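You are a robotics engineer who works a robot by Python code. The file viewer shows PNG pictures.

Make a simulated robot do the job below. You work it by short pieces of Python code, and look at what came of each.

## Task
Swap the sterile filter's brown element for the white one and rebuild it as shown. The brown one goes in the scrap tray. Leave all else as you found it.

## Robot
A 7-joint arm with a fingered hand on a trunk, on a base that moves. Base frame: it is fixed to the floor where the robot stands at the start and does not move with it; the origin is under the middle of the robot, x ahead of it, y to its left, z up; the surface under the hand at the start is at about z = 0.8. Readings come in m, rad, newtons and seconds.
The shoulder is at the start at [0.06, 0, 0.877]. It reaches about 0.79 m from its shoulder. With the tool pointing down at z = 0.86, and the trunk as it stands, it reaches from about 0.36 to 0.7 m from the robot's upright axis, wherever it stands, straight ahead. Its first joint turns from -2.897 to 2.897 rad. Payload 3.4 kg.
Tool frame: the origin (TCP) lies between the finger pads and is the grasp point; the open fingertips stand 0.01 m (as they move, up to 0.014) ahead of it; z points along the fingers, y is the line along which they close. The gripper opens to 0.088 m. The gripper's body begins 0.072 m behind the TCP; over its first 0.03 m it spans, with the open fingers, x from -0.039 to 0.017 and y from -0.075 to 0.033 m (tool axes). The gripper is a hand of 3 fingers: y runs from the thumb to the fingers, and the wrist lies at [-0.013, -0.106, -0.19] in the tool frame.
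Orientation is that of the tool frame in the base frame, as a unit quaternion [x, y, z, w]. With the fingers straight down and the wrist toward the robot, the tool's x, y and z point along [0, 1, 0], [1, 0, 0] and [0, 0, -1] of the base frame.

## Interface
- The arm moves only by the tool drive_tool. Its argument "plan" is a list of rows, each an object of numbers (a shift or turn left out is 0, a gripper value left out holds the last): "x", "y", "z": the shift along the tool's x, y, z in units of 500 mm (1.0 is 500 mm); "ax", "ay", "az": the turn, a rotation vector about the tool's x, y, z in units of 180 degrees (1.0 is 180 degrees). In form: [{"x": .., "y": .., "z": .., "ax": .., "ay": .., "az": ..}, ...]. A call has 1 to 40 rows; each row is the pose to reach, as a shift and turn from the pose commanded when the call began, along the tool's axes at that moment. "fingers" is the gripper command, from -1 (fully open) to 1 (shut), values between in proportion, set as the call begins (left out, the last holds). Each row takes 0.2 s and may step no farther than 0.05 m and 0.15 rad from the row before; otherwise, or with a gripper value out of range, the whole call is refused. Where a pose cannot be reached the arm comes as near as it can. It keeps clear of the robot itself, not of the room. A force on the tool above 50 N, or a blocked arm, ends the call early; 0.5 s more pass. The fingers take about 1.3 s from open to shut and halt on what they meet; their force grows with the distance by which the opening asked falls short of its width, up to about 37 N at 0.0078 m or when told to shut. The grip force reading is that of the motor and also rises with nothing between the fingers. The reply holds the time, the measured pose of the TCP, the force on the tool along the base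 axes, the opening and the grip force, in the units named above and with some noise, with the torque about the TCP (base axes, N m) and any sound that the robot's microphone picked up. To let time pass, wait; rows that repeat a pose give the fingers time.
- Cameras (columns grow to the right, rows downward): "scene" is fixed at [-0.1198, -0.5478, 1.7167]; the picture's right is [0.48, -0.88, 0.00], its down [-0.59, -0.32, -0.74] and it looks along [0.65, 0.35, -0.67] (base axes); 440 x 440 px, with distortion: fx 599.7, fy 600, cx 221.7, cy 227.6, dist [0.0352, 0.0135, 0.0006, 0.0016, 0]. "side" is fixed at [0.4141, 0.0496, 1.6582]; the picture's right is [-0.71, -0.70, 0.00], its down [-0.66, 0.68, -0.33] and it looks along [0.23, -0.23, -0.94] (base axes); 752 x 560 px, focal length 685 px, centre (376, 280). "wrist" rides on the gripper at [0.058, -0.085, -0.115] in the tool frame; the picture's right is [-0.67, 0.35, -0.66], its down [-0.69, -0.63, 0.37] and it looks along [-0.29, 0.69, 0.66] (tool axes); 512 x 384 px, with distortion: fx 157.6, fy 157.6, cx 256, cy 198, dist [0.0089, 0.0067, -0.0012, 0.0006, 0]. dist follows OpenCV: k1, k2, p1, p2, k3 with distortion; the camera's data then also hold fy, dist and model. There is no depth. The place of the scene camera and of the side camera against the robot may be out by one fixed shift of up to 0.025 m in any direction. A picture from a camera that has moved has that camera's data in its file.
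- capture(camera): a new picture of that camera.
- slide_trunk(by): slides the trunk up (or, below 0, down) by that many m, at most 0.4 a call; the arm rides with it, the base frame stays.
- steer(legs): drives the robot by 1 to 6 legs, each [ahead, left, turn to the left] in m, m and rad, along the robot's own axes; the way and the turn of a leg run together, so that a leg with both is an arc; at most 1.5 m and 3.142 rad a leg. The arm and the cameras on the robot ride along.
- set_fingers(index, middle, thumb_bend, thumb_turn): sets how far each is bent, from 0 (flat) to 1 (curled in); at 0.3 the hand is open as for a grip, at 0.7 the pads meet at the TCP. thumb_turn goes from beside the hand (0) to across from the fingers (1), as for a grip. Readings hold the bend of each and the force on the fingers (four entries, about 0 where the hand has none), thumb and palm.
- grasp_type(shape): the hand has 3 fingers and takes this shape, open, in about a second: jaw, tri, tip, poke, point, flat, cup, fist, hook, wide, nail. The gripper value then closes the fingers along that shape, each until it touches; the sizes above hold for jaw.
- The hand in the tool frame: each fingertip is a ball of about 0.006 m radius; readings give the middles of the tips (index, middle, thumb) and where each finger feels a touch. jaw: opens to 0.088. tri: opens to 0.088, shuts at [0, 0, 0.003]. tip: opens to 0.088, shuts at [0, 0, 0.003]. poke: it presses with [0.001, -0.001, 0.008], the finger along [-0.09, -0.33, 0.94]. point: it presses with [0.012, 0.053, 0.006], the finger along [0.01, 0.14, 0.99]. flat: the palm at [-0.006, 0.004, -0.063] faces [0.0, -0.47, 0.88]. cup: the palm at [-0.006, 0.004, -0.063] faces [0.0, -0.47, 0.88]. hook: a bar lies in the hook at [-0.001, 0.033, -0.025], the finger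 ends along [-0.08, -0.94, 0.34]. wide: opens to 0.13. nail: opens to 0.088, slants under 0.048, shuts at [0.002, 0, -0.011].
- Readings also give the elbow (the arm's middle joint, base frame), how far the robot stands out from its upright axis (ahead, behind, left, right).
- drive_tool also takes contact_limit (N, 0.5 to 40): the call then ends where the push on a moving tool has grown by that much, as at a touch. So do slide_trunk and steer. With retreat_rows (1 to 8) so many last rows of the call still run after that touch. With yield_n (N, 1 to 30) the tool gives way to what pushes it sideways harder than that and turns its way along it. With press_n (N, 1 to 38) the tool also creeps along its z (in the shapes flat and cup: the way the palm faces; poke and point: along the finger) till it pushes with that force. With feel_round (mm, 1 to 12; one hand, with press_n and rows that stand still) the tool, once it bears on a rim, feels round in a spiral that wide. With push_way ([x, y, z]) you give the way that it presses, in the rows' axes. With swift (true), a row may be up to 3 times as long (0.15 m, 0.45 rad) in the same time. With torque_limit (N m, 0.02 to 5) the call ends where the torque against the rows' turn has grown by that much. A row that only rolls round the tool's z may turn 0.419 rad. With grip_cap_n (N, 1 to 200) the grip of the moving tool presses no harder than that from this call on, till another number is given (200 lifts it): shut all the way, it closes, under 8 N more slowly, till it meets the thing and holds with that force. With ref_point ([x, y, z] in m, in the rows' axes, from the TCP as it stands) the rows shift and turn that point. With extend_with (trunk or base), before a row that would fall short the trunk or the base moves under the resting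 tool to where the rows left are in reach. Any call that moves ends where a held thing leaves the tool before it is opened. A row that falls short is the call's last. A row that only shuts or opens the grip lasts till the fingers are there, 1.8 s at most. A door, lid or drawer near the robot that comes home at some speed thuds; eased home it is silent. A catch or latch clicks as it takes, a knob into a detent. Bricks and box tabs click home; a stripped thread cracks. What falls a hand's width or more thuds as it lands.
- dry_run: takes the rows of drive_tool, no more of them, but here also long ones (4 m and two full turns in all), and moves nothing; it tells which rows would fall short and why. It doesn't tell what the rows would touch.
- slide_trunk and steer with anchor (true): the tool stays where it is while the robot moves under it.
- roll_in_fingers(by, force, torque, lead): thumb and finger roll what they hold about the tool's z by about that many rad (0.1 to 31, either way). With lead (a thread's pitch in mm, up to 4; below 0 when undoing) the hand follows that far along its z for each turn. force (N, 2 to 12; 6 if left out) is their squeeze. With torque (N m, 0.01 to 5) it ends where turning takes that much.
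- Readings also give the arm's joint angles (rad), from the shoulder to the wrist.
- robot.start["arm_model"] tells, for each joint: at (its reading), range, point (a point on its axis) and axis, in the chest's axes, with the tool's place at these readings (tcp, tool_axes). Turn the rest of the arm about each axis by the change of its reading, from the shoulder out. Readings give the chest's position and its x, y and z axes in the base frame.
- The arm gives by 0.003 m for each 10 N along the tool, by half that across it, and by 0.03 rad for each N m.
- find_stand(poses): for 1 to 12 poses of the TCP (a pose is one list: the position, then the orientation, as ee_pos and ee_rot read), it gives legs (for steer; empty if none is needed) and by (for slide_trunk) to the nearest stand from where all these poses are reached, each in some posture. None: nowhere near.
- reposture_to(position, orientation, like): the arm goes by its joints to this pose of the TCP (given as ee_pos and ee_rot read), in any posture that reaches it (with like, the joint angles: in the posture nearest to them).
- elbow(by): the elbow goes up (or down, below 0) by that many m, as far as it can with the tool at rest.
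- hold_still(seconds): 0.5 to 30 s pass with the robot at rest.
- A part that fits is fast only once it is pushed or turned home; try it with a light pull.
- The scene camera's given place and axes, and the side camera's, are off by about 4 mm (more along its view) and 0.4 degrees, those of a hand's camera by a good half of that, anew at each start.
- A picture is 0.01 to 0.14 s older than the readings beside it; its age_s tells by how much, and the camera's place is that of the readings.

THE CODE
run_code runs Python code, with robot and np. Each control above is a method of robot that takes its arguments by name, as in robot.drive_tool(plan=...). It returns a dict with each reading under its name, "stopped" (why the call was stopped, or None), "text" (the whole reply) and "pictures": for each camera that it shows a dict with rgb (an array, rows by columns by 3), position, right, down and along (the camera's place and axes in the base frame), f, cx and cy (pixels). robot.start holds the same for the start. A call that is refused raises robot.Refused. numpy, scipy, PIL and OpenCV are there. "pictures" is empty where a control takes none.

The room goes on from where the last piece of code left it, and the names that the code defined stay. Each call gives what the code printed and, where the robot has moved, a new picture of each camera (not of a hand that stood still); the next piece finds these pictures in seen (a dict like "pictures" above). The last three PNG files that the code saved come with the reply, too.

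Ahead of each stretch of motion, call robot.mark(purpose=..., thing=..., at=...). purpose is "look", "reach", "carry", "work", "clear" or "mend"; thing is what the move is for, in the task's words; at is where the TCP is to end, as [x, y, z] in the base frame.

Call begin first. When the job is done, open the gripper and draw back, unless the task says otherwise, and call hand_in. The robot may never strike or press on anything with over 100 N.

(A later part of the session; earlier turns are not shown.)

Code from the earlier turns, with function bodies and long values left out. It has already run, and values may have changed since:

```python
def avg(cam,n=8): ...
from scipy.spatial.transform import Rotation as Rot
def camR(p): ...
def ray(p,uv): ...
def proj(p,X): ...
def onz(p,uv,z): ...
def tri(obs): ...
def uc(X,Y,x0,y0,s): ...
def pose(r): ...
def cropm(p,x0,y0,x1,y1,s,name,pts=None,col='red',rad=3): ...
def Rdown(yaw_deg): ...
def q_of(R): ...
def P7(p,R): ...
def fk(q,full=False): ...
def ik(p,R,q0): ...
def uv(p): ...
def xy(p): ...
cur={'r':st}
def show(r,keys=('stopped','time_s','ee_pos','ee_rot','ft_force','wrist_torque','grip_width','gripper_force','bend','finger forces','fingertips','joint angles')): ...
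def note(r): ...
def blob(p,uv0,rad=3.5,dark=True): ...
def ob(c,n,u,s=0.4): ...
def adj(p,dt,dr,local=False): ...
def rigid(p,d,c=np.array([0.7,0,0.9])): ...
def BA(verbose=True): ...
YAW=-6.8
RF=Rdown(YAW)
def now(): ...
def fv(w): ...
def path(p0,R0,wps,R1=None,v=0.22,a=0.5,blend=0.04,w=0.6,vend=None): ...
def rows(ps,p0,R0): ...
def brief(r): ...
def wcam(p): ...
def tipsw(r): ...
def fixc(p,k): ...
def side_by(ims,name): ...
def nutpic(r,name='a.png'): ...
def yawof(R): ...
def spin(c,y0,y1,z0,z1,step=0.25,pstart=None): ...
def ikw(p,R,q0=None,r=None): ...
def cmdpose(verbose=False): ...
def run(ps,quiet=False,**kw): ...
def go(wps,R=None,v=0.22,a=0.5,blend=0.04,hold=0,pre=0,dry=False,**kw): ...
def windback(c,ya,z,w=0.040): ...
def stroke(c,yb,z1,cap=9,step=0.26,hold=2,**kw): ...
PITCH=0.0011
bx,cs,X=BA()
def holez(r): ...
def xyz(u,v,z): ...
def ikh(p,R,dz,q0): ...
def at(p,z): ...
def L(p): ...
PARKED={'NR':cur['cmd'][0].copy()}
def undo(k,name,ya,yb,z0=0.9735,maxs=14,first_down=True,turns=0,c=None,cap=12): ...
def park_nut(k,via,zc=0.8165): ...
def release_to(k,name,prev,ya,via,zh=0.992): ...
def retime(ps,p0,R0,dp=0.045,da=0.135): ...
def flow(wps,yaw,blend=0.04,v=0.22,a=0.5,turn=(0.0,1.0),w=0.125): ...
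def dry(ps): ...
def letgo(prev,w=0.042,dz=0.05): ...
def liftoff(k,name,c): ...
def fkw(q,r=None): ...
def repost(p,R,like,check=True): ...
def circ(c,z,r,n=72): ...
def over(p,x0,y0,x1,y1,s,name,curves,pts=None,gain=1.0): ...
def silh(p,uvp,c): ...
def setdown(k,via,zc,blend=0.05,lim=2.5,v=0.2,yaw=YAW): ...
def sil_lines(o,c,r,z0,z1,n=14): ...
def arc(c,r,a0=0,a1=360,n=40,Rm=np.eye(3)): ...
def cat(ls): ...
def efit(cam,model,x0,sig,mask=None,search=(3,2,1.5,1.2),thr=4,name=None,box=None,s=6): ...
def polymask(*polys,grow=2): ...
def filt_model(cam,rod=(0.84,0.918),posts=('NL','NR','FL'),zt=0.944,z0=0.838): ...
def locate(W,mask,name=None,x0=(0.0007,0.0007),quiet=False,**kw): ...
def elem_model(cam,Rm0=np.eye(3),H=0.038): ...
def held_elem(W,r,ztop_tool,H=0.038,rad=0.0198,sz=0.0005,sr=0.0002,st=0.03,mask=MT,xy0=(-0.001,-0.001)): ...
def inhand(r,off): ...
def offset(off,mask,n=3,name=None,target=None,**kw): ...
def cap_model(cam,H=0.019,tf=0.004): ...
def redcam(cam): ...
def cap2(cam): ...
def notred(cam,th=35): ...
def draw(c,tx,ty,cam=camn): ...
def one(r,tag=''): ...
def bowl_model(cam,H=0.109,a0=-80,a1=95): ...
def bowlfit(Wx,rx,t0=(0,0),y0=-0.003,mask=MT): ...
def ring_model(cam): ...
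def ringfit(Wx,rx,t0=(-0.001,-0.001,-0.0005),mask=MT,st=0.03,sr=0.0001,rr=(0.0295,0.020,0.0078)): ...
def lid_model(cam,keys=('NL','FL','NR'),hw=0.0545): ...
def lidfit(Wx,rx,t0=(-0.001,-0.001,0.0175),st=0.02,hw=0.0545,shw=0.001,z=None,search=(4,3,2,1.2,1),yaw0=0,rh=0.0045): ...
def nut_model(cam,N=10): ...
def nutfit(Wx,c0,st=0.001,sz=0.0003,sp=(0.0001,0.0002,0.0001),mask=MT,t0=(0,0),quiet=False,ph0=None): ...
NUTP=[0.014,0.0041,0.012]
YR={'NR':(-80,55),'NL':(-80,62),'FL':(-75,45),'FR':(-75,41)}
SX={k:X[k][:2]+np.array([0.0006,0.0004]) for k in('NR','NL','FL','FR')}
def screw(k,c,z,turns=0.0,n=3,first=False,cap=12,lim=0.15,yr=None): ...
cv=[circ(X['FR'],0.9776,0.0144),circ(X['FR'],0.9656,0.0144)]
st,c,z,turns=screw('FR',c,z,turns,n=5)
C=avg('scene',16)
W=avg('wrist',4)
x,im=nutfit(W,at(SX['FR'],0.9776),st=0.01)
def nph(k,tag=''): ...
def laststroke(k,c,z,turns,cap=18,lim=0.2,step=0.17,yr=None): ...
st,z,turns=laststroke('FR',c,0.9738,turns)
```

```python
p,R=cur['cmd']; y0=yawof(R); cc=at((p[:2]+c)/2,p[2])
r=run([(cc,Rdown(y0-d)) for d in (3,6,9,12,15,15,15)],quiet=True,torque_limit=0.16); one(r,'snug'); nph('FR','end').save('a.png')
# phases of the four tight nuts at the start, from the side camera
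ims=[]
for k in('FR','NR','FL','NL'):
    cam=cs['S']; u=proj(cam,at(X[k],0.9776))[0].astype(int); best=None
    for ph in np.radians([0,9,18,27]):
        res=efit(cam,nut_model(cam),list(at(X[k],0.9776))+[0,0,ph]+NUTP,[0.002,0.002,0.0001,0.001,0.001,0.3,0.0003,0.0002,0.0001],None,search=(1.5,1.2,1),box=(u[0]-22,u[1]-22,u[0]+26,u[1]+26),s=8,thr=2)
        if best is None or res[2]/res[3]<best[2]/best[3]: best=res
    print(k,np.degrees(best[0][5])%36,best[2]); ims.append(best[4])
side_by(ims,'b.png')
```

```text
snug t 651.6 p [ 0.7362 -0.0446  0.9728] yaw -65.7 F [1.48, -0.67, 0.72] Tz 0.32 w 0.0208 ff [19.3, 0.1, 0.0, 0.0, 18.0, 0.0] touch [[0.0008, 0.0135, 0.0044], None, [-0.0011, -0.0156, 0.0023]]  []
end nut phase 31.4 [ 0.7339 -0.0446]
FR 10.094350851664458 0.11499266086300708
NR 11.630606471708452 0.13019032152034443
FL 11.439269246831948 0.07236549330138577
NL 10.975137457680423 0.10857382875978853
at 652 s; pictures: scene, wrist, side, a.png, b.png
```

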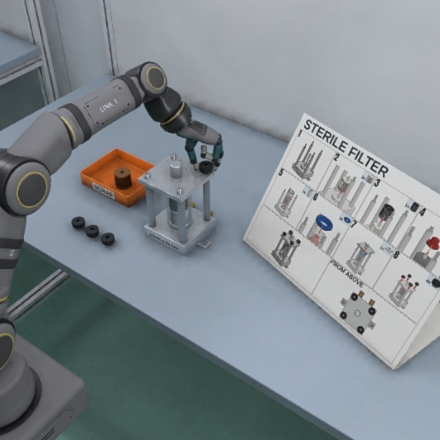

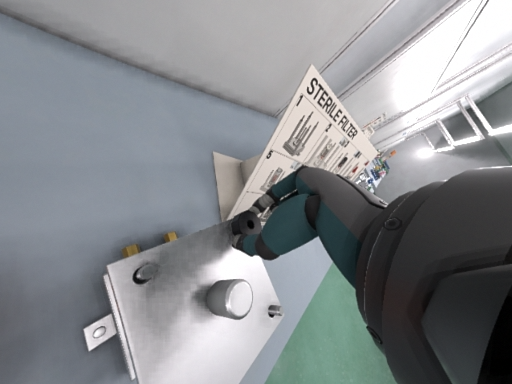

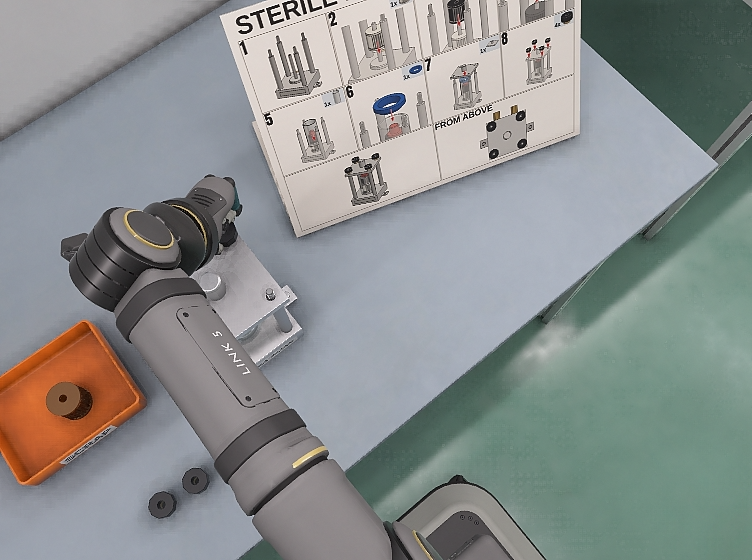

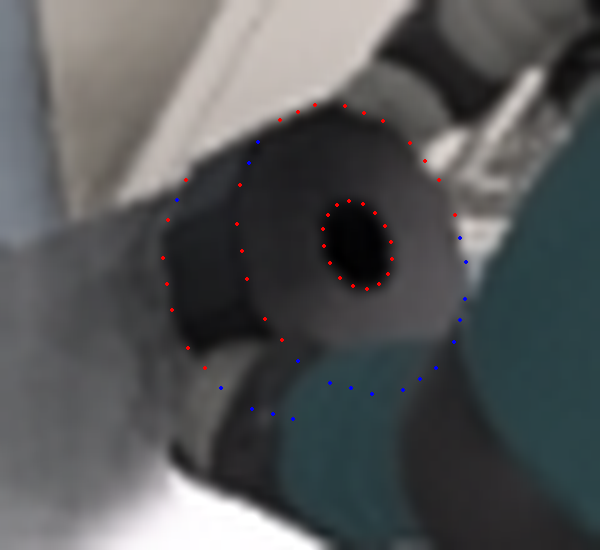

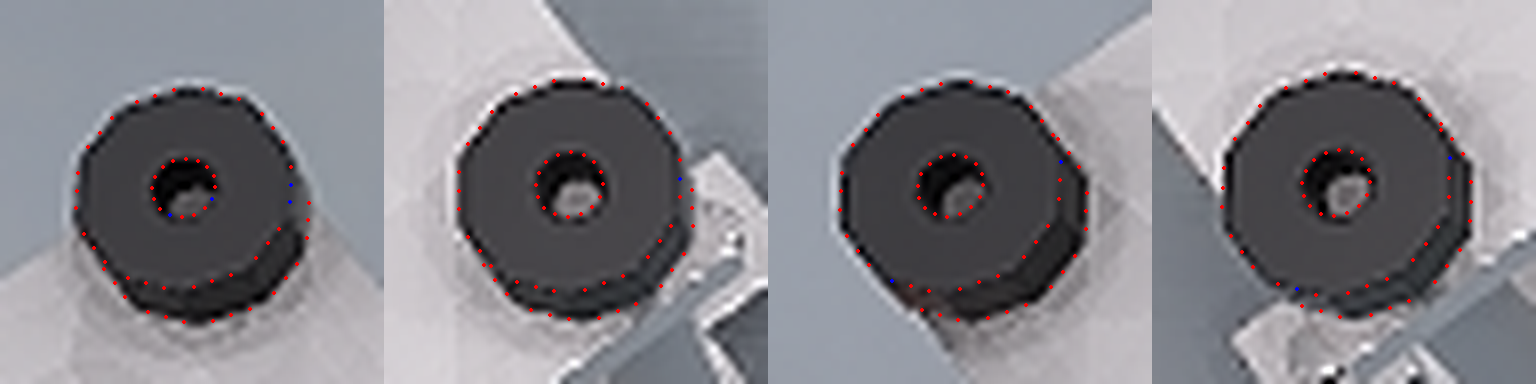

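```python
def to_nut(name):
    p0,R0=cur['cmd']
    robot.mark(purpose='clear',thing='thumb nut',at=L(at(p0,1.01)))
    r=run([(p0,R0)],fingers=fv(0.043),quiet=True); one(r,'open')
    if r['grip_width']<0.036: return None
    gn=at(PARKED[name]+[-0.0008,-0.0003,0],0.8148)
    ps=flow([at(p0,1.014),at(gn+[0.012,0,0],1.014),at(gn,0.91),gn],YAW,blend=[0.022,0.05,0.04],v=0.22,a=0.45,turn=(0.08,0.6))
    for p,R in ps: print(p.round(3),round(yawof(R)),end=' ')
    if not dry(ps): return None
    robot.mark(purpose='reach',thing='thumb nut',at=L(gn))
    r=run(ps,quiet=True); one(r,'reach'); print(r['joint angles'])
    W=avg('wrist',4); x,im=nutfit(W,at(gn,0.8185)); im.save('a.png'); p,R=pose(r); print('tool',R.T@(x[:3]-p))
    return x
x=to_nut('NR')
C=avg('scene',16); S=avg('side',8)
side_by([over(fixc(C,'C'),190,148,222,182,12,None,cv,gain=1.5),over(fixc(cs['C'],'C'),190,148,222,182,12,None,cv,gain=1.5),cropm(S,195,205,255,265,7,None),cropm(cs['S'],195,205,255,265,7,None)],'b.png')
```

```text
open t 653.1 p [ 0.7358 -0.0444  0.9726] yaw -66.2 F [0.55, -0.2, 0.11] Tz -0.01 w 0.0428 ff [0.0, 0.1, 0.0, 0.1, 0.1, 0.0] touch None  []
[ 0.736 -0.045  0.981] -67 [ 0.734 -0.042  1.006] -67 [ 0.717 -0.021  1.014] -59 [0.699 0.002 1.014] -51 [0.68  0.025 1.014] -43 [0.661 0.048 1.014] -35 [0.643 0.072 1.014] -26 [0.624 0.095 1.011] -18 [0.608 0.112 0.995] -10 [0.6   0.118 0.967] -7 [0.597 0.118 0.937] -7 [0.595 0.118 0.908] -7 [0.594 0.118 0.878] -7 [0.594 0.118 0.848] -7 [0.594 0.118 0.823] -7 [0.594 0.118 0.815] -7 16 rows: every row is in reach
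reach t 657.6 p [0.5946 0.1158 0.8152] yaw -6.6 F [-0.7, -0.4, -0.2] Tz -0.01 w 0.0431 ff [0.1, 0.0, 0.1, 0.0, 0.0, 0.1] touch None  []
[-0.227, -0.024, 0.037, 2.328, -0.649, 0.264, 0.845]
nut [ 0.5927  0.1193  0.8185  0.0001  0.     -0.2413  0.014   0.004   0.012 ] ph 22.2 sd [0.0002 0.0002 0.0003 0.001  0.001 ] res 0.12 47
tool [ 0.0033 -0.0023 -0.0033]
at 658 s; pictures: scene, wrist, side, a.png, b.png
```

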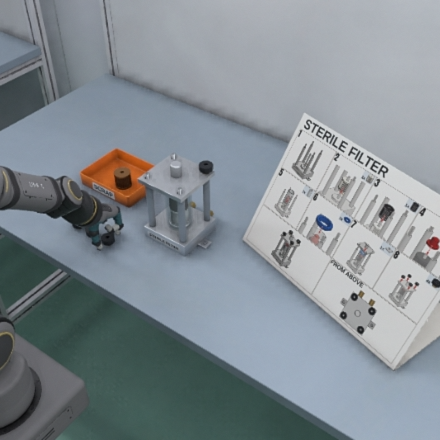

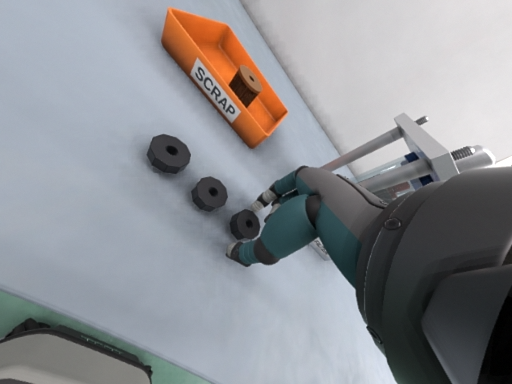

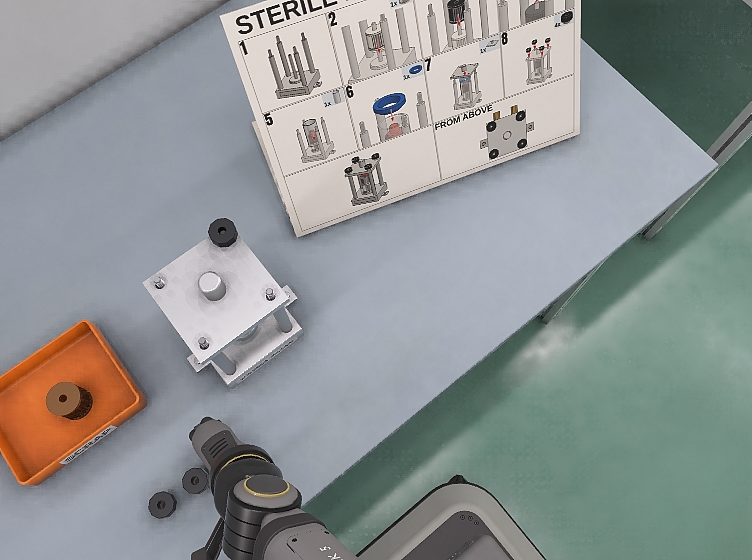

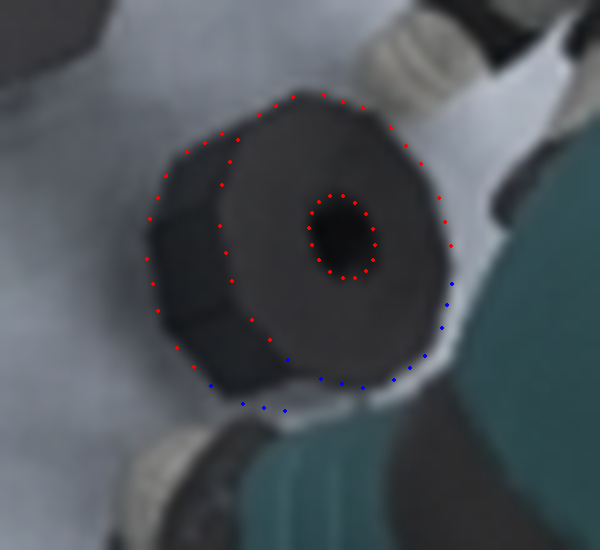

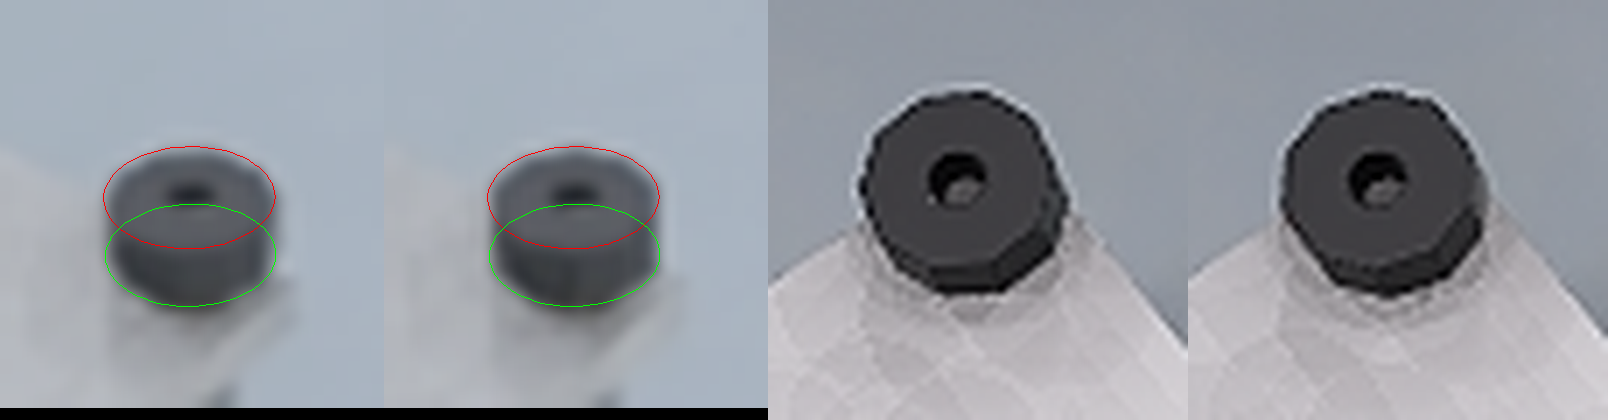

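```python
def pick_carry(x,k):
    g=np.array([x[0]+0.0005,x[1],0.8148]); hi=YR[k][1]
    r=run([(g,RF)]*6,fingers=1,grip_cap_n=12,quiet=True); one(r,'grip')
    W=avg('wrist',4); x,im0=nutfit(W,at(x,0.8185),st=0.05); p,R=pose(r); o=R.T@(x[:3]-p); print('tool',o)
    if not(0.019<r['grip_width']<0.03 and r['finger forces'][4]>3.5 and abs(o[0])<0.003): im0.save('a.png'); return None
    off=np.array([o[0]*0.5,o[1]*0.5,0])
    tgt=at(SX[k]+[0.0003,0]-(Rdown(hi)@off)[:2],0.9905)
    robot.mark(purpose='carry',thing='thumb nut',at=L(at(tgt,0.978)))
    ps=flow([at(g,0.91),at(g+[0.006,0,0],1.018),at(tgt,1.018),tgt],hi,blend=[0.04,0.045,0.02],v=0.2,a=0.4,turn=(0.3,0.95))
    for p,R in ps: print(p.round(3),round(yawof(R)),end=' ')
    if not dry(ps): return None
    print(robot.dry_run(plan=rows(ps+spin(tgt,hi,YR[k][0],0.977,0.977,0.3),*cur['cmd']))['text'][:200])
    r=run(ps,quiet=True); one(r,'carry'); print(r['joint angles'],tgt)
    W=avg('wrist',6); p,R=pose(r); x,im=nutfit(W,p+R@o,st=0.05); print('tool',R.T@(x[:3]-p))
    cam=wcam(W)
    side_by([im,over(cam,110,90,330,330,3.5,None,[circ(SX[j],0.9705,0.003) for j in SX]+[circ(SX[j],0.9776,0.0041) for j in SX])],'a.png')
    bot=x[:3]-Rot.from_rotvec([x[3],x[4],0]).as_matrix()[:,2]*0.010
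    e=SX[k]-bot[:2]; print('err mm',(e*1000).round(2),'aim',p[:2]+e)
    return p[:2]+e
aim=pick_carry(x,'NL')
```

```text
grip t 659.4 p [0.5944 0.1173 0.8157] yaw -6.6 F [0.03, -0.12, -0.08] Tz 0.01 w 0.0254 ff [10.1, 0.0, 0.1, 0.1, 10.1, 0.0] touch [[-0.0011, 0.0127, 0.0029], None, [0.0011, -0.0165, 0.0016]]  []
nut [ 0.5921  0.118   0.8185  0.0161 -0.0102  0.3286  0.014   0.0041  0.012 ] ph 18.8 sd [0.0002 0.0002 0.0003 0.018  0.0191] res 0.10 39
tool [ 0.0004 -0.0024 -0.0028]
[0.593 0.119 0.822] -7 [0.593 0.119 0.842] -7 [0.593 0.119 0.864] -7 [0.593 0.119 0.887] -7 [0.594 0.119 0.909] -5 [0.595 0.119 0.932] 3 [0.596 0.119 0.955] 11 [0.597 0.119 0.977] 19 [0.602 0.115 0.999] 27 [0.613 0.104 1.013] 34 [0.628 0.088 1.018] 42 [0.643 0.071 1.018] 50 [0.658 0.055 1.015] 58 [0.663 0.049 0.998] 62 [0.663 0.049 0.99 ] 62 15 rows: every row is in reach
every row is in reach
fingertips at the last pose, as now bent (base frame): [[0.666, 0.033, 0.974], [0.656, 0.051, 1.023], [0.66, 0.069, 0.975]]
carry t 663.0 p [0.6648 0.0487 0.9904] yaw 61.8 F [0.3, -0.1, -0.5] Tz -0.04 w 0.0249 ff [10.2, 0.0, 0.0, 0.0, 10.1, 0.1] touch [[-0.0008, 0.0131, 0.003], None, [0.0002, -0.016, 0.0018]]  []
[-0.23, 0.401, -0.569, 1.253, 0.855, 1.51, -1.532] [0.6633 0.049  0.9905]
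nut [ 0.6645  0.0486  0.9933 -0.0239 -0.0106  0.1936  0.0142  0.0042  0.012 ] ph 11.1 sd [0.0003 0.0002 0.0003 0.0272 0.0166] res 0.06 39
tool [ 0.0002 -0.0003 -0.0029]
err mm [-2.34 -0.25] aim [0.6625 0.0485]
at 663 s; pictures: scene, wrist, side, a.png
```

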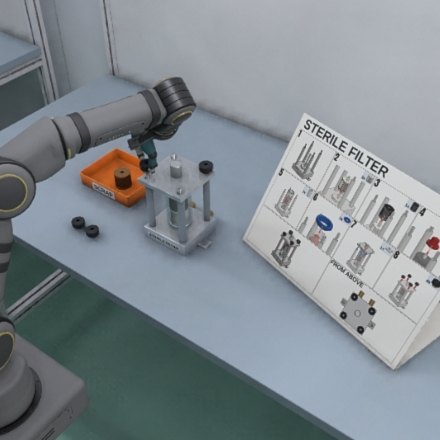

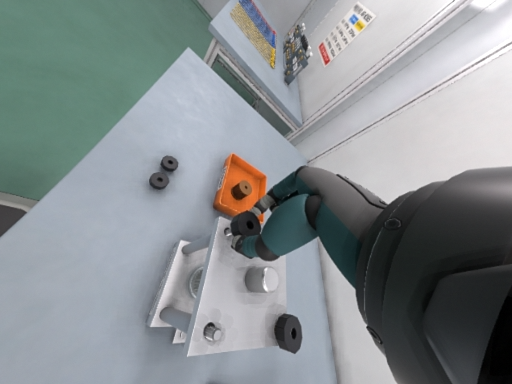

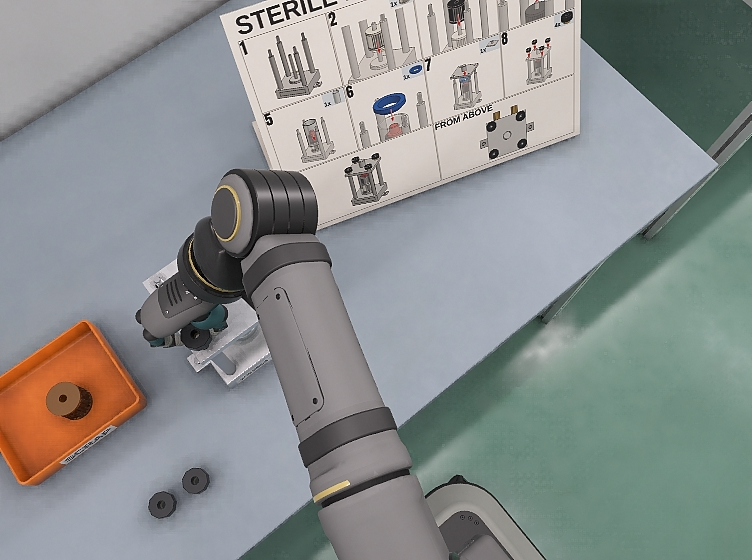

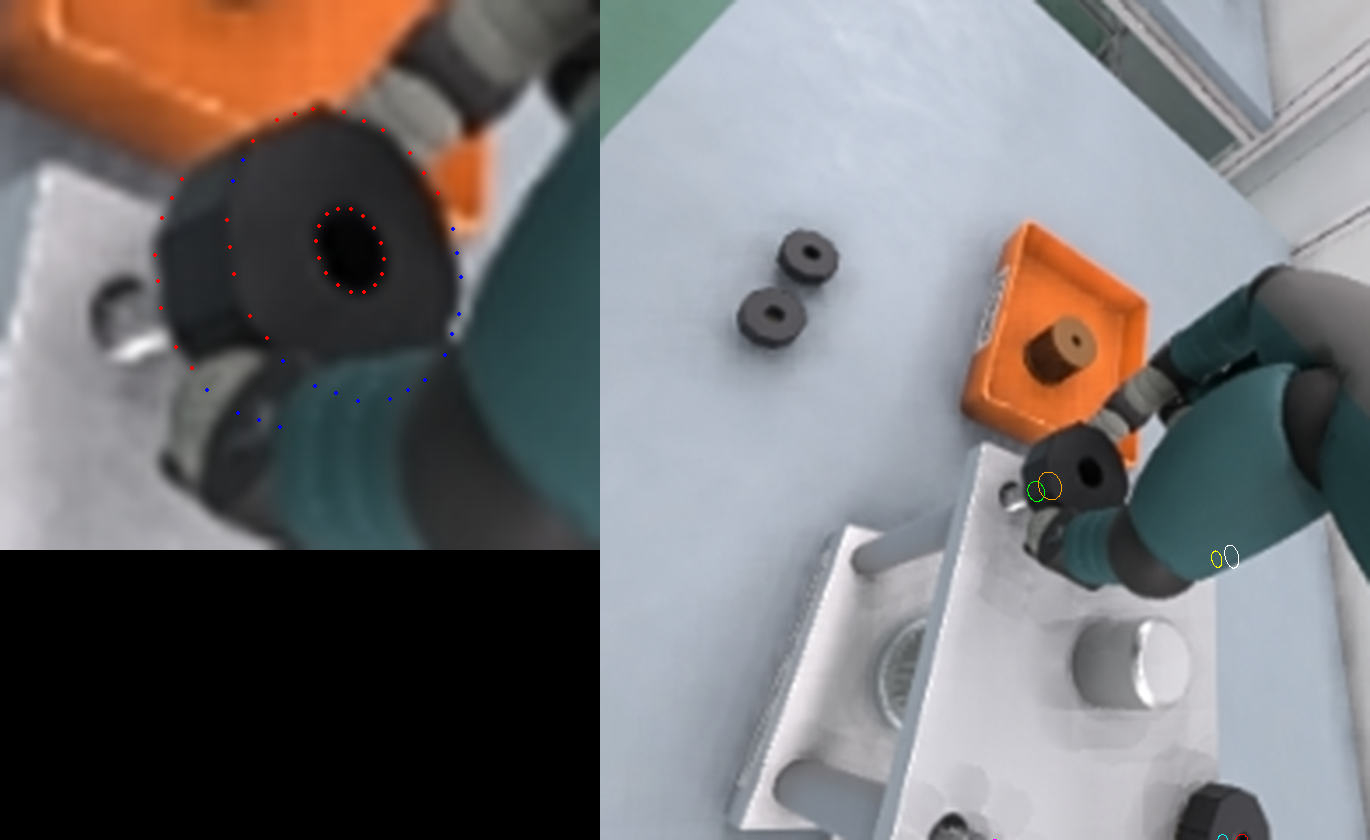

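```python
def put_on(k,c):
    R1=Rdown(YR[k][1])
    r=run([(at(c,z),R1) for z in [0.990,0.989]+list(np.arange(0.9875,0.9735,-0.0025))],contact_limit=2.5,quiet=True); one(r,'on'); print(cur['cmd'][0])
    return bool(r['stopped']) and pose(r)[0][2]<0.980
ok=put_on('NL',np.array([0.6627,0.049]))
if ok:
    robot.mark(purpose='work',thing='thumb nut',at=L(at(SX['NL'],0.9737)))
    st,c,z,turns=screw('NL',SX['NL']+[0.0004,0.0],min(cur['cmd'][0][2],0.978)-0.0004,n=4,first=True); print(st,c,z,turns)
def hcheck(k,name='a.png'):
    C=avg('scene',16); u=proj(cs['C'],at(X[k],0.973))[0].astype(int); cv=[circ(X[k],0.9776,0.0144),circ(X[k],0.9656,0.0144)]; b=(u[0]-16,u[1]-17,u[0]+16,u[1]+17)
    side_by([over(fixc(C,'C'),*b,18,None,cv,gain=1.5),over(cs['C'],*b,18,None,cv,gain=1.5)],name)
hcheck('NL')
```

```text
on t 665.4 p [0.6632 0.0482 0.9763] yaw 61.8 F [0.2, 3.0, -1.5] Tz 0.02 w 0.0246 ff [11.8, 0.1, 0.0, 0.0, 9.2, 0.0] touch [[-0.0013, 0.0133, 0.0035], None, [-0.0005, -0.0149, 0.0017]] stopped in row 8: the force on the tool changed by as much as was aske []
[0.6624 0.0486 0.9767]
top [0.6631 0.0475 0.9802] turns 0.39  t 668.5 p [0.6618 0.0472 0.9752] yaw -79.8 F [-1.0, -0.5, 2.6] Tz 0.0 w 0.0252 ff [11.4, 0.0, 0.1, 0.0, 11.0, 0.0] touch [[-0.0004, 0.0129, 0.0032], None, [-0.0008, -0.0152, 0.002]]  []
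top [0.6623 0.0491 0.9789] turns 0.79  t 676.3 p [0.6632 0.0469 0.9749] yaw -80.0 F [-3.7, -1.9, 1.2] Tz 0.01 w 0.0258 ff [10.7, 0.0, 0.1, 0.0, 10.9, 0.1] touch [[-0.0006, 0.0141, 0.0033], None, [0.0014, -0.0158, 0.0015]]  []
top [0.663  0.0492 0.9795] turns 1.18  t 684.0 p [0.6627 0.0474 0.9747] yaw -80.4 F [-1.8, -2.8, 0.4] Tz 0.01 w 0.0251 ff [11.0, 0.1, 0.0, 0.0, 10.3, 0.0] touch [[-0.0003, 0.0141, 0.0029], None, [0.0005, -0.0147, 0.0019]]  []
top [0.6637 0.0487 0.9775] turns 1.58  t 691.9 p [0.6621 0.0482 0.9752] yaw -79.8 F [-0.9, 0.7, 0.3] Tz 0.02 w 0.0225 ff [10.7, 0.0, 0.0, 0.1, 12.2, 0.0] touch [[-0.0008, 0.0137, 0.0028], None, [-0.0004, -0.0153, 0.0025]]  []
more [0.6623 0.0479] 0.9745584439700683 1.5775234765651365
at 692 s; pictures: scene, wrist, side, a.png
```

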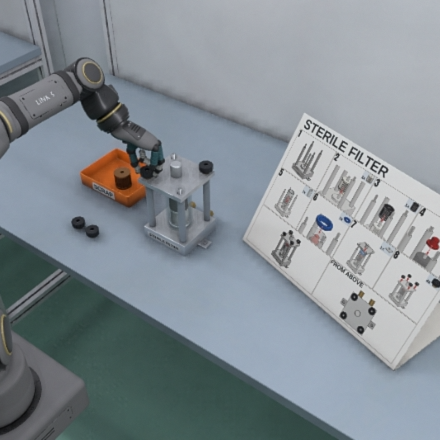

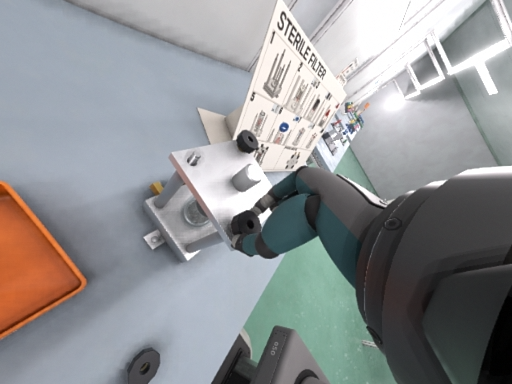

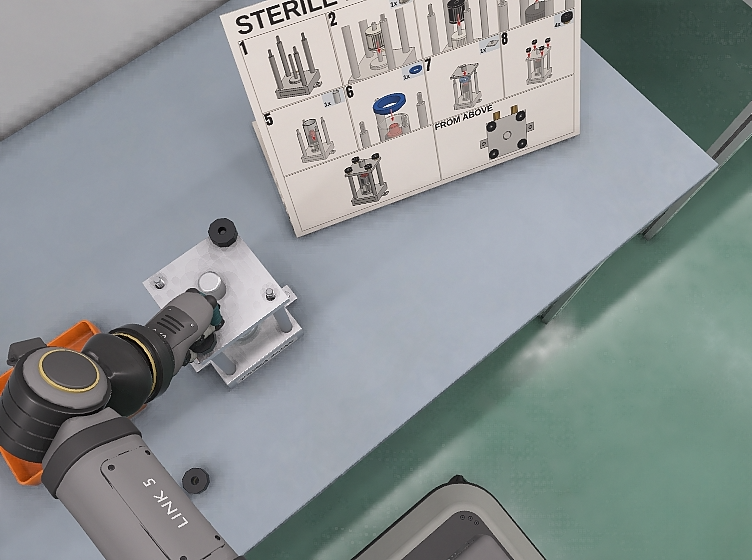

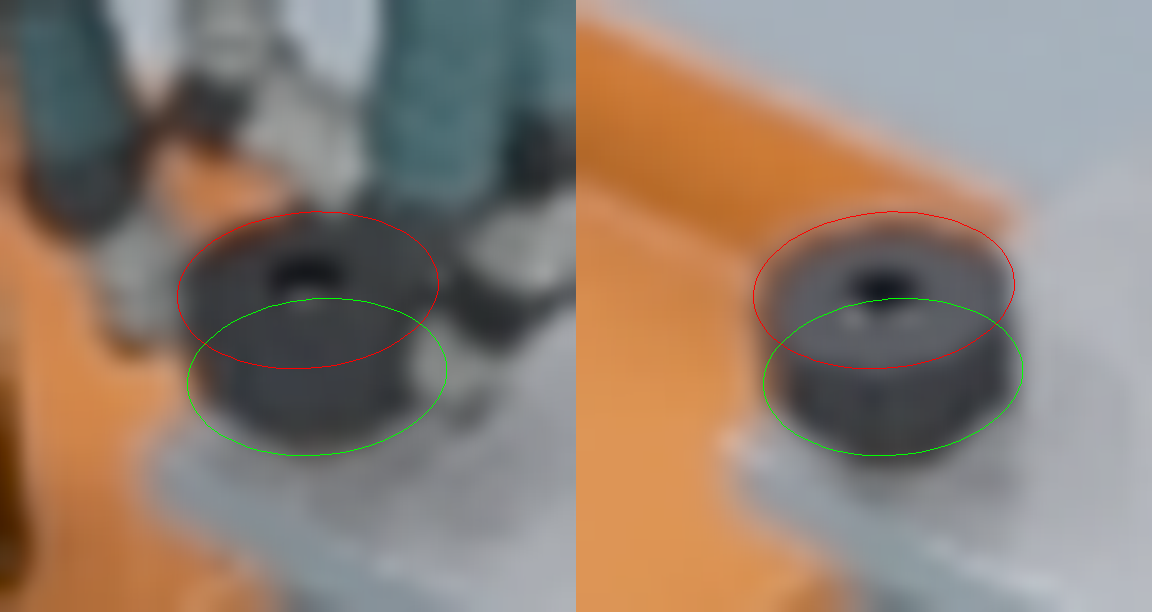

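```python
def finish(k,c,z,turns):
    n=int((2.85-turns)/((YR[k][1]-YR[k][0])/360))
    st='more'
    if n>0: st,c,z,turns=screw(k,c,z,turns,n=n)
    for i in range(3):
        if st!='more': break
        st,z,turns=laststroke(k,c,max(z,0.9735),turns,cap=20,lim=0.25,step=0.17)
    return st,c,z,turns
st,c,z,turns=finish('NL',c,z+0.0004,turns); print(st,turns); hcheck('NL','b.png')
```

```text
top [0.6625 0.0489 0.9773] turns 1.97  t 700.0 p [0.6629 0.0485 0.9747] yaw -79.8 F [-3.4, 0.4, -0.2] Tz 0.07 w 0.0227 ff [11.0, 0.0, 0.0, 0.0, 13.0, 0.0] touch [[-0.0008, 0.0142, 0.0028], None, [-0.0007, -0.0147, 0.0023]]  []
top [0.6619 0.0477 0.9771] turns 2.37  t 708.1 p [0.6623 0.0482 0.9748] yaw -79.9 F [-1.5, 0.2, 0.7] Tz -0.01 w 0.0245 ff [5.9, 0.1, 0.0, 0.0, 6.2, 0.0] touch [[0.0005, 0.0131, 0.0031], None, [0.0017, -0.0155, 0.0025]]  []
top [0.6623 0.0479 0.9767] turns 2.76  t 716.1 p [0.662  0.0485 0.9738] yaw -79.9 F [-0.5, -1.7, -0.2] Tz 0.03 w 0.0228 ff [12.0, 0.0, 0.1, 0.0, 10.5, 0.1] touch [[-0.0009, 0.0137, 0.0027], None, [0.0003, -0.0145, 0.0011]]  []
open nut phase 19.2 [0.6612 0.0476]
turns 3.15 (140.7 deg)  t 726.9 p [0.6624 0.0479 0.9741] yaw -78.7 F [-1.0, -1.3, -0.1] Tz 0.26 w 0.0199 ff [20.9, 0.1, 0.1, 0.2, 21.3, 0.0] touch [[0.0, 0.0146, 0.0044], None, [0.0001, -0.0163, 0.0017]] stopped in row 23: the torque grew by the amount asked; the commanded  []
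stopped in row 23: the torque grew by the amount asked; the commanded pose is now the measured one cmd yaw -79.1
end nut phase 32.4 [0.6632 0.0494]
stop 3.150695441283401
at 727 s; pictures: scene, wrist, side, a.png, b.png
```

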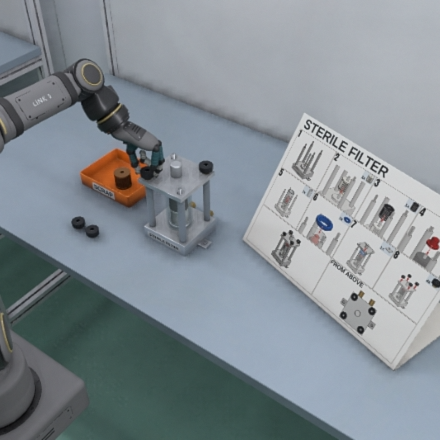

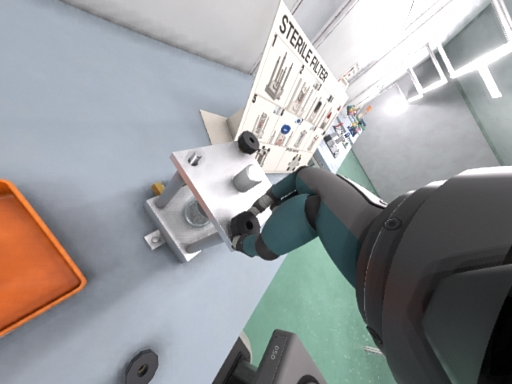

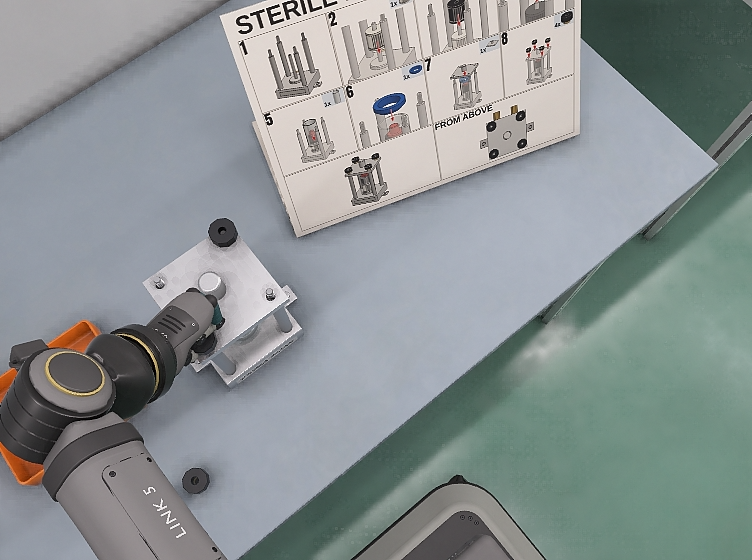

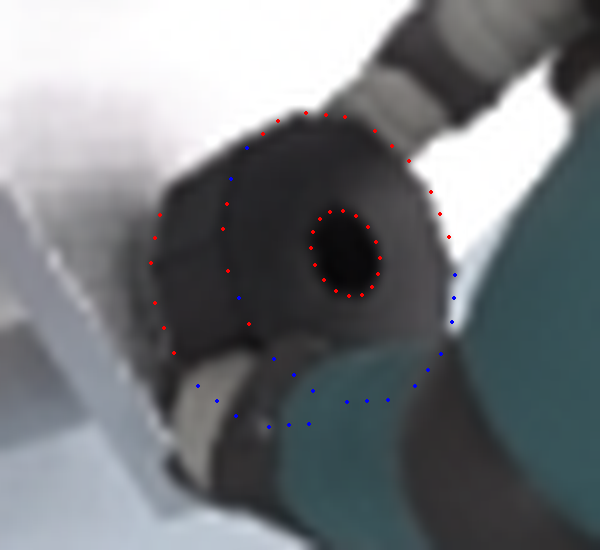

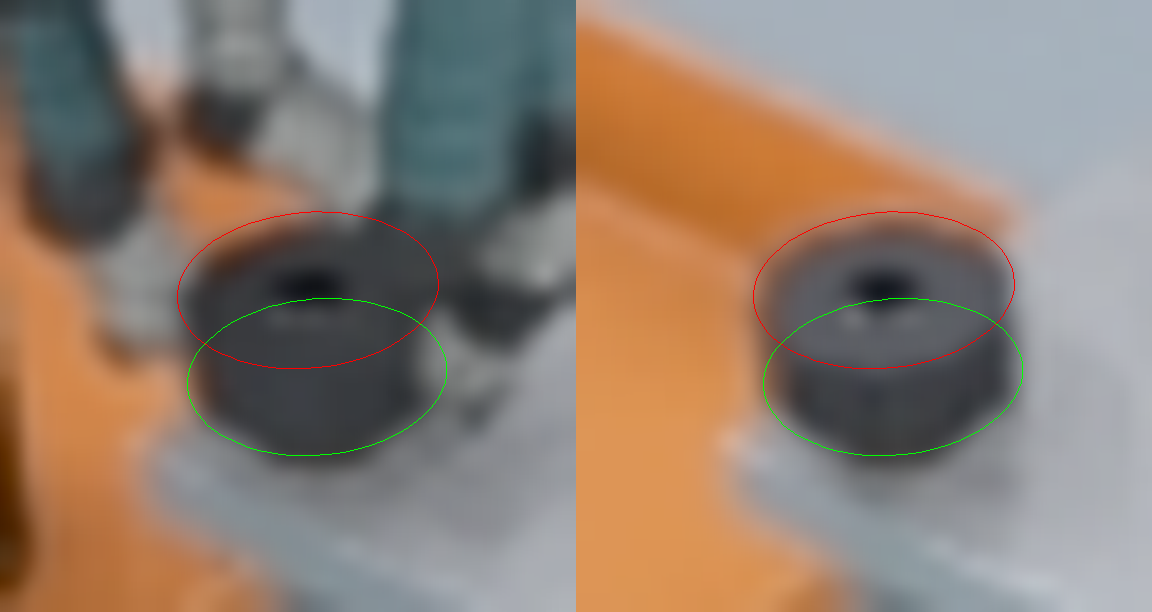

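```python
x=to_nut('FL')
aim=None
if x is not None and abs(x[0]-PARKED['FL'][0])<0.005 and abs(x[1]-PARKED['FL'][1])<0.005:
    YR['FL']=(-80,45)
    aim=pick_carry(x,'FL')
```

```text
open t 728.6 p [0.6629 0.0479 0.9738] yaw -79.1 F [-0.65, -0.16, 0.16] Tz 0.01 w 0.0432 ff [0.0, 0.0, 0.0, 0.1, 0.0, 0.1] touch None  []
[0.663 0.047 0.982] -79 [0.662 0.048 1.001] -79 [0.656 0.061 1.013] -72 [0.649 0.078 1.014] -64 [0.641 0.095 1.014] -56 [0.633 0.113 1.014] -48 [0.625 0.13  1.013] -40 [0.617 0.146 1.006] -33 [0.61  0.157 0.993] -25 [0.606 0.162 0.975] -17 [0.603 0.163 0.956] -9 [0.601 0.163 0.937] -7 [0.6   0.163 0.918] -7 [0.599 0.163 0.899] -7 [0.598 0.163 0.88 ] -7 [0.598 0.163 0.861] -7 [0.598 0.163 0.842] -7 [0.598 0.163 0.823] -7 [0.598 0.163 0.815] -7 19 rows: every row is in reach
reach t 732.9 p [0.5967 0.1625 0.8153] yaw -6.9 F [-0.4, 0.4, 0.3] Tz -0.01 w 0.0429 ff [0.0, 0.1, 0.0, 0.0, 0.1, 0.0] touch None  []
[-1.293, 0.03, -0.883, 2.276, -0.759, 0.333, 1.08]
nut [0.5964 0.1653 0.8184 0.0001 0.     0.3715 0.014  0.0039 0.012 ] ph 21.3 sd [0.0002 0.0002 0.0003 0.001  0.001 ] res 0.13 44
tool [ 0.0027 -0.0006 -0.0032]
grip t 734.6 p [0.5963 0.1644 0.8145] yaw -6.9 F [0.04, 0.12, 0.03] Tz -0.03 w 0.0243 ff [10.4, 0.1, 0.0, 0.1, 10.3, 0.0] touch [[-0.0002, 0.0143, 0.0033], None, [0.0014, -0.0147, 0.002]]  []
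nut [0.5955 0.1646 0.8185 0.0003 0.0209 0.3564 0.014  0.0041 0.012 ] ph 20.4 sd [0.0002 0.0002 0.0003 0.022  0.0194] res 0.10 37
tool [ 0.0001 -0.0008 -0.004 ]
[0.597 0.165 0.822] -7 [0.597 0.165 0.844] -7 [0.597 0.165 0.88 ] -7 [0.598 0.165 0.918] -7 [0.599 0.165 0.956] -2 [0.604 0.163 0.994] 6 [0.626 0.145 1.017] 13 [0.655 0.119 1.018] 21 [0.683 0.094 1.018] 28 [0.712 0.068 1.018] 36 [0.738 0.045 1.016] 43 [0.746 0.038 0.998] 45 [0.746 0.038 0.99 ] 45 13 rows: every row is in reach
every row is in reach
fingertips at the last pose, as now bent (base frame): [[0.75, 0.022, 0.974], [0.738, 0.04, 1.022], [0.743, 0.057, 0.975]]
carry t 738.5 p [0.7465 0.0401 0.9901] yaw 45.1 F [0.3, 0.1, -0.6] Tz -0.02 w 0.0239 ff [10.1, 0.0, 0.0, 0.0, 10.1, 0.1] touch [[-0.0006, 0.0142, 0.003], None, [0.0019, -0.015, 0.002]]  []
[-2.48, -0.956, -1.709, 0.862, -0.621, 1.347, -0.648] [0.7456 0.0382 0.9905]
nut [ 0.7464  0.0393  0.9942 -0.0156  0.0211  0.4955  0.0141  0.004   0.012 ] ph 28.4 sd [0.0003 0.0001 0.0003 0.0256 0.0169] res 0.10 40
tool [-0.0005 -0.0007 -0.0041]
err mm [-1.18 -1.15] aim [0.7453 0.039 ]
at 738 s; pictures: scene, wrist, side, a.png
```

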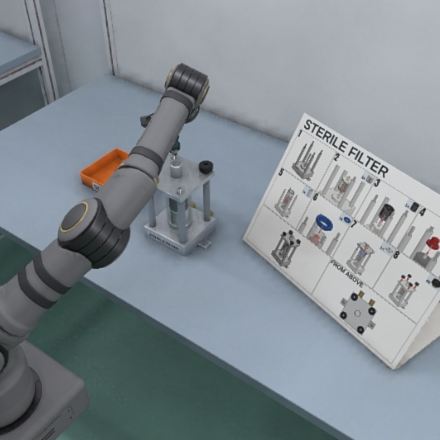

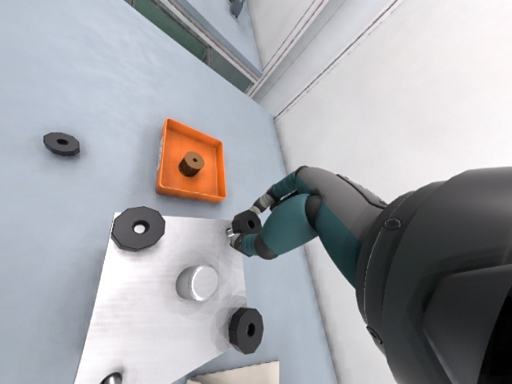

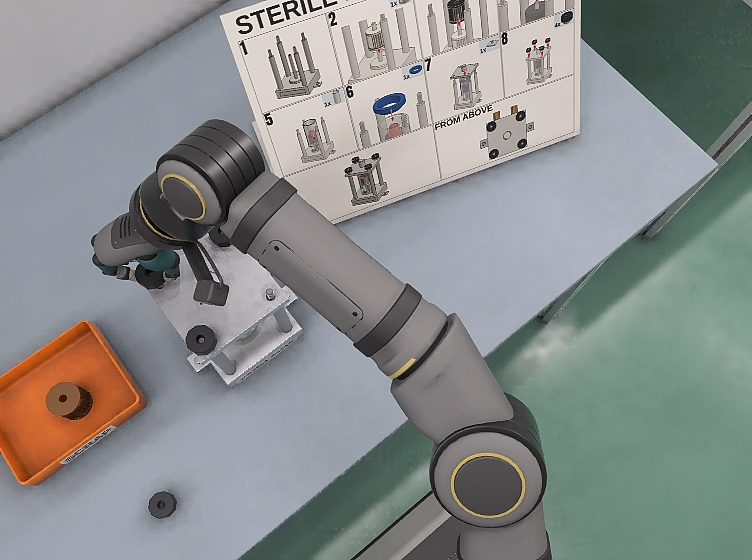

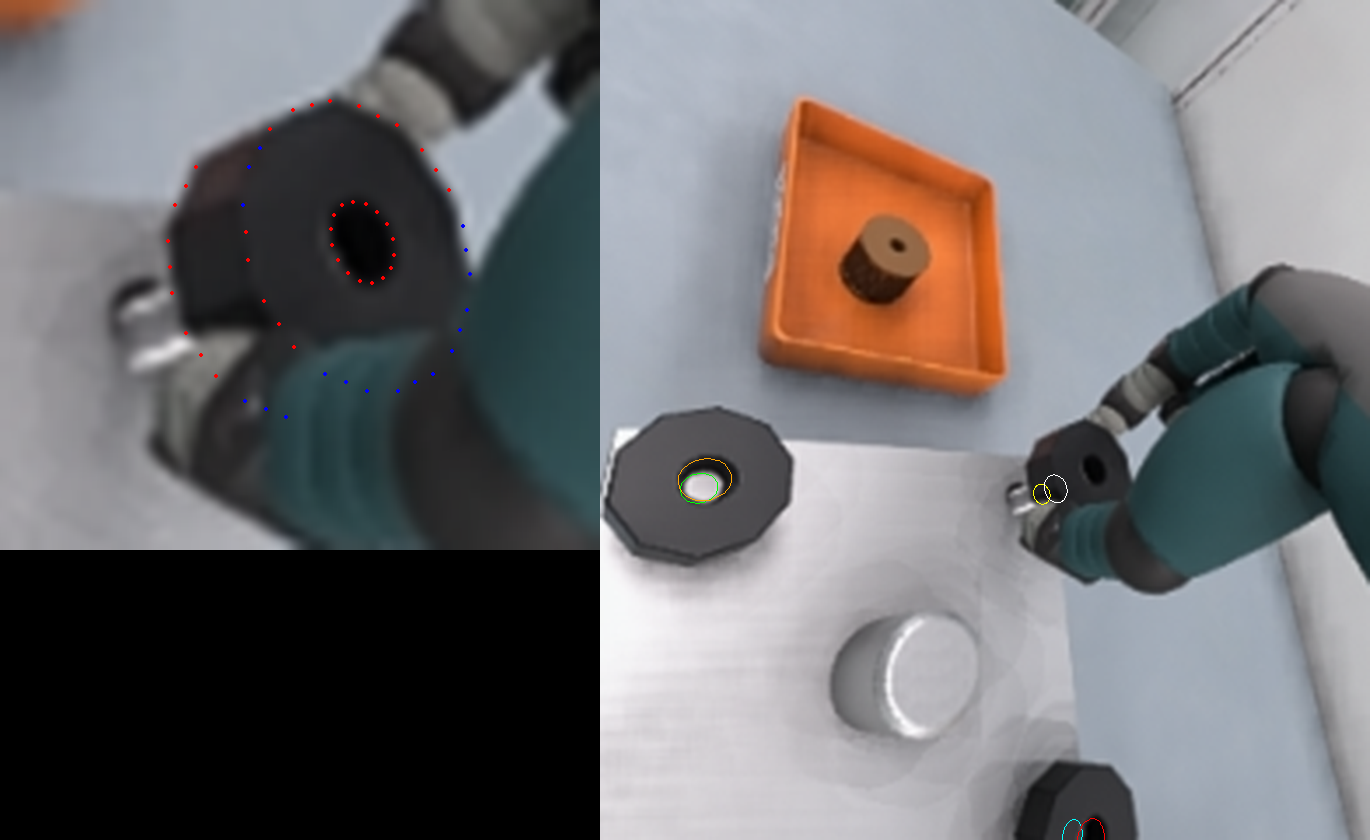

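```python
print(cur['r']['elbow'])
ok=put_on('FL',np.array([0.7454,0.0386]))
print(cur['r']['joint angles'],cur['r']['elbow'],[l for l in cur['r']['text'].split('\n') if 'allow' in l])
if ok:
    c=SX['FL']+[0.0004,0.0]; z=min(cur['cmd'][0][2],0.978)-0.0004
    if dry(spin(c,45,-80,z,z,0.26)+spin(c,-80,45,z,z,0.33)):
        robot.mark(purpose='work',thing='thumb nut',at=L(at(SX['FL'],0.9737)))
        st,c,z,turns=screw('FL',c,z,n=1,first=True); print(st,c,z,turns,cur['r']['joint angles'],cur['r']['elbow'])
hcheck('FL')
```

```text
[0.3872, -0.0499, 1.0695]
on t 740.9 p [0.7458 0.0406 0.9754] yaw 45.1 F [2.3, -0.4, 0.7] Tz -0.04 w 0.0241 ff [11.1, 0.1, 0.1, 0.0, 9.5, 0.0] touch [[-0.0007, 0.014, 0.0032], None, [0.001, -0.015, 0.0019]] stopped in row 8: the force on the tool changed by as much as was aske []
[0.7453 0.039  0.9759]
[-2.438, -0.965, -1.702, 0.934, -0.621, 1.3, -0.642] [0.3817, -0.0599, 1.0704] ["joints allow a turn about the tool's z of: [1.92, -0.349]"]
20 rows: would fall short: row 10, 11 (row 10: joint 1 at its end (1 is at the shoulder); short by 0.001 m and 0.087 rad; another posture of the arm reaches the last pose; with extend_with the robot looks for a place from which the rows are in reach)
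at 741 s; pictures: scene, wrist, side, a.png
```

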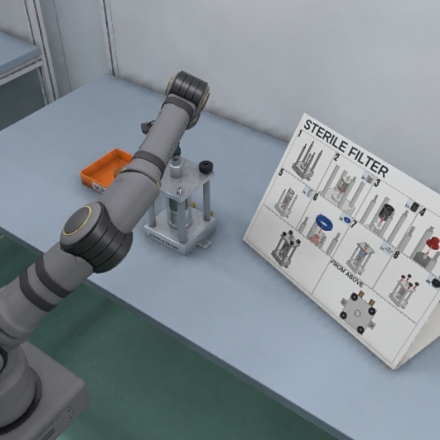

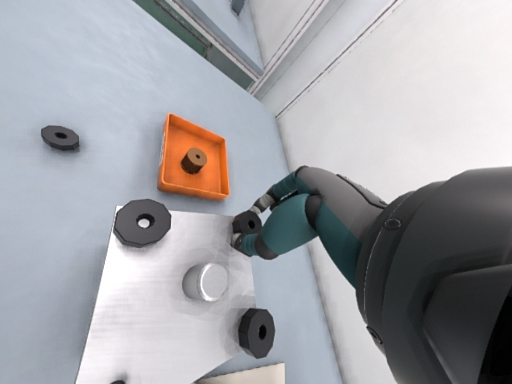

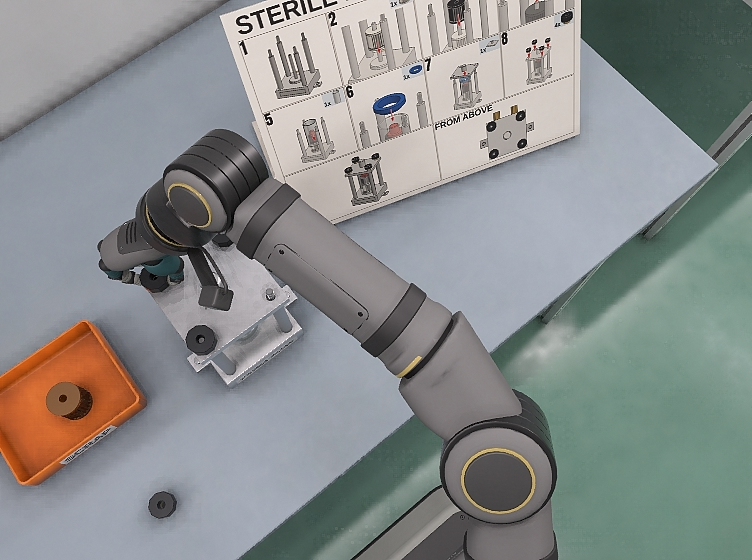

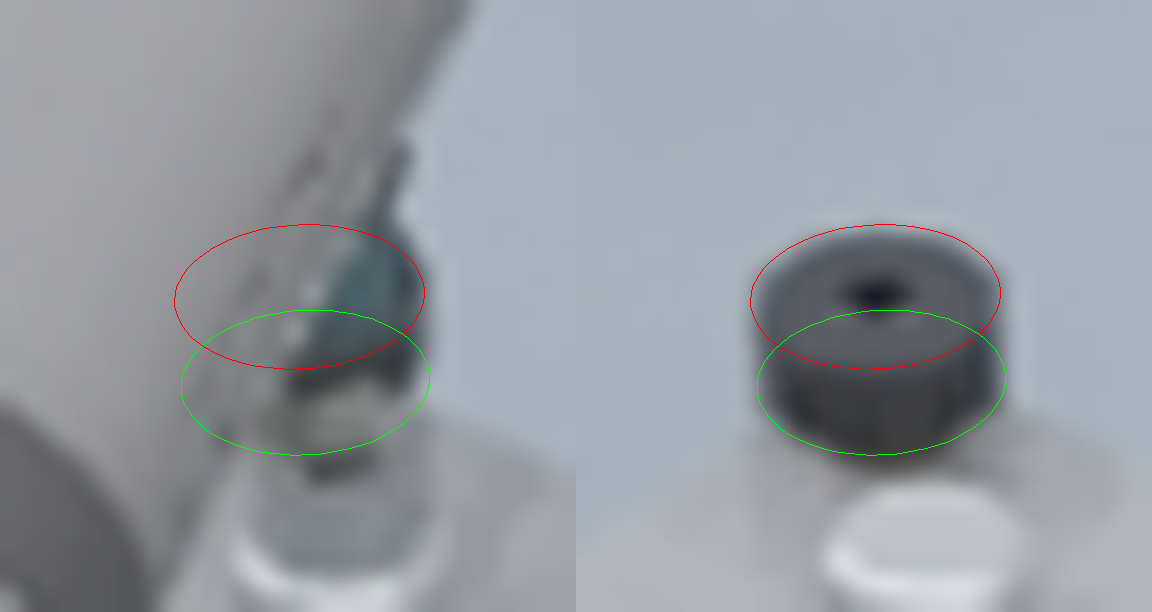

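```python
c=SX['FL']+[0.0006,0.0003]; z=0.976
for lo,hi in[(-62,56),(-66,56),(-62,60),(-58,56)]:
    ps=spin(c,45,lo,z,z,0.33)+spin(c,lo,hi,z,z,0.33)+spin(c,hi,lo,z,z,0.33)+spin(c,lo,hi,z,z,0.33)
    print(lo,hi,robot.dry_run(plan=rows(ps,*cur['cmd']))['text'].split('\n')[0][:200])
```

```text
-62 56 every row is in reach
-66 56 every row is in reach
-62 60 every row is in reach
-58 56 every row is in reach
at 741 s; pictures: scene, wrist, side
```

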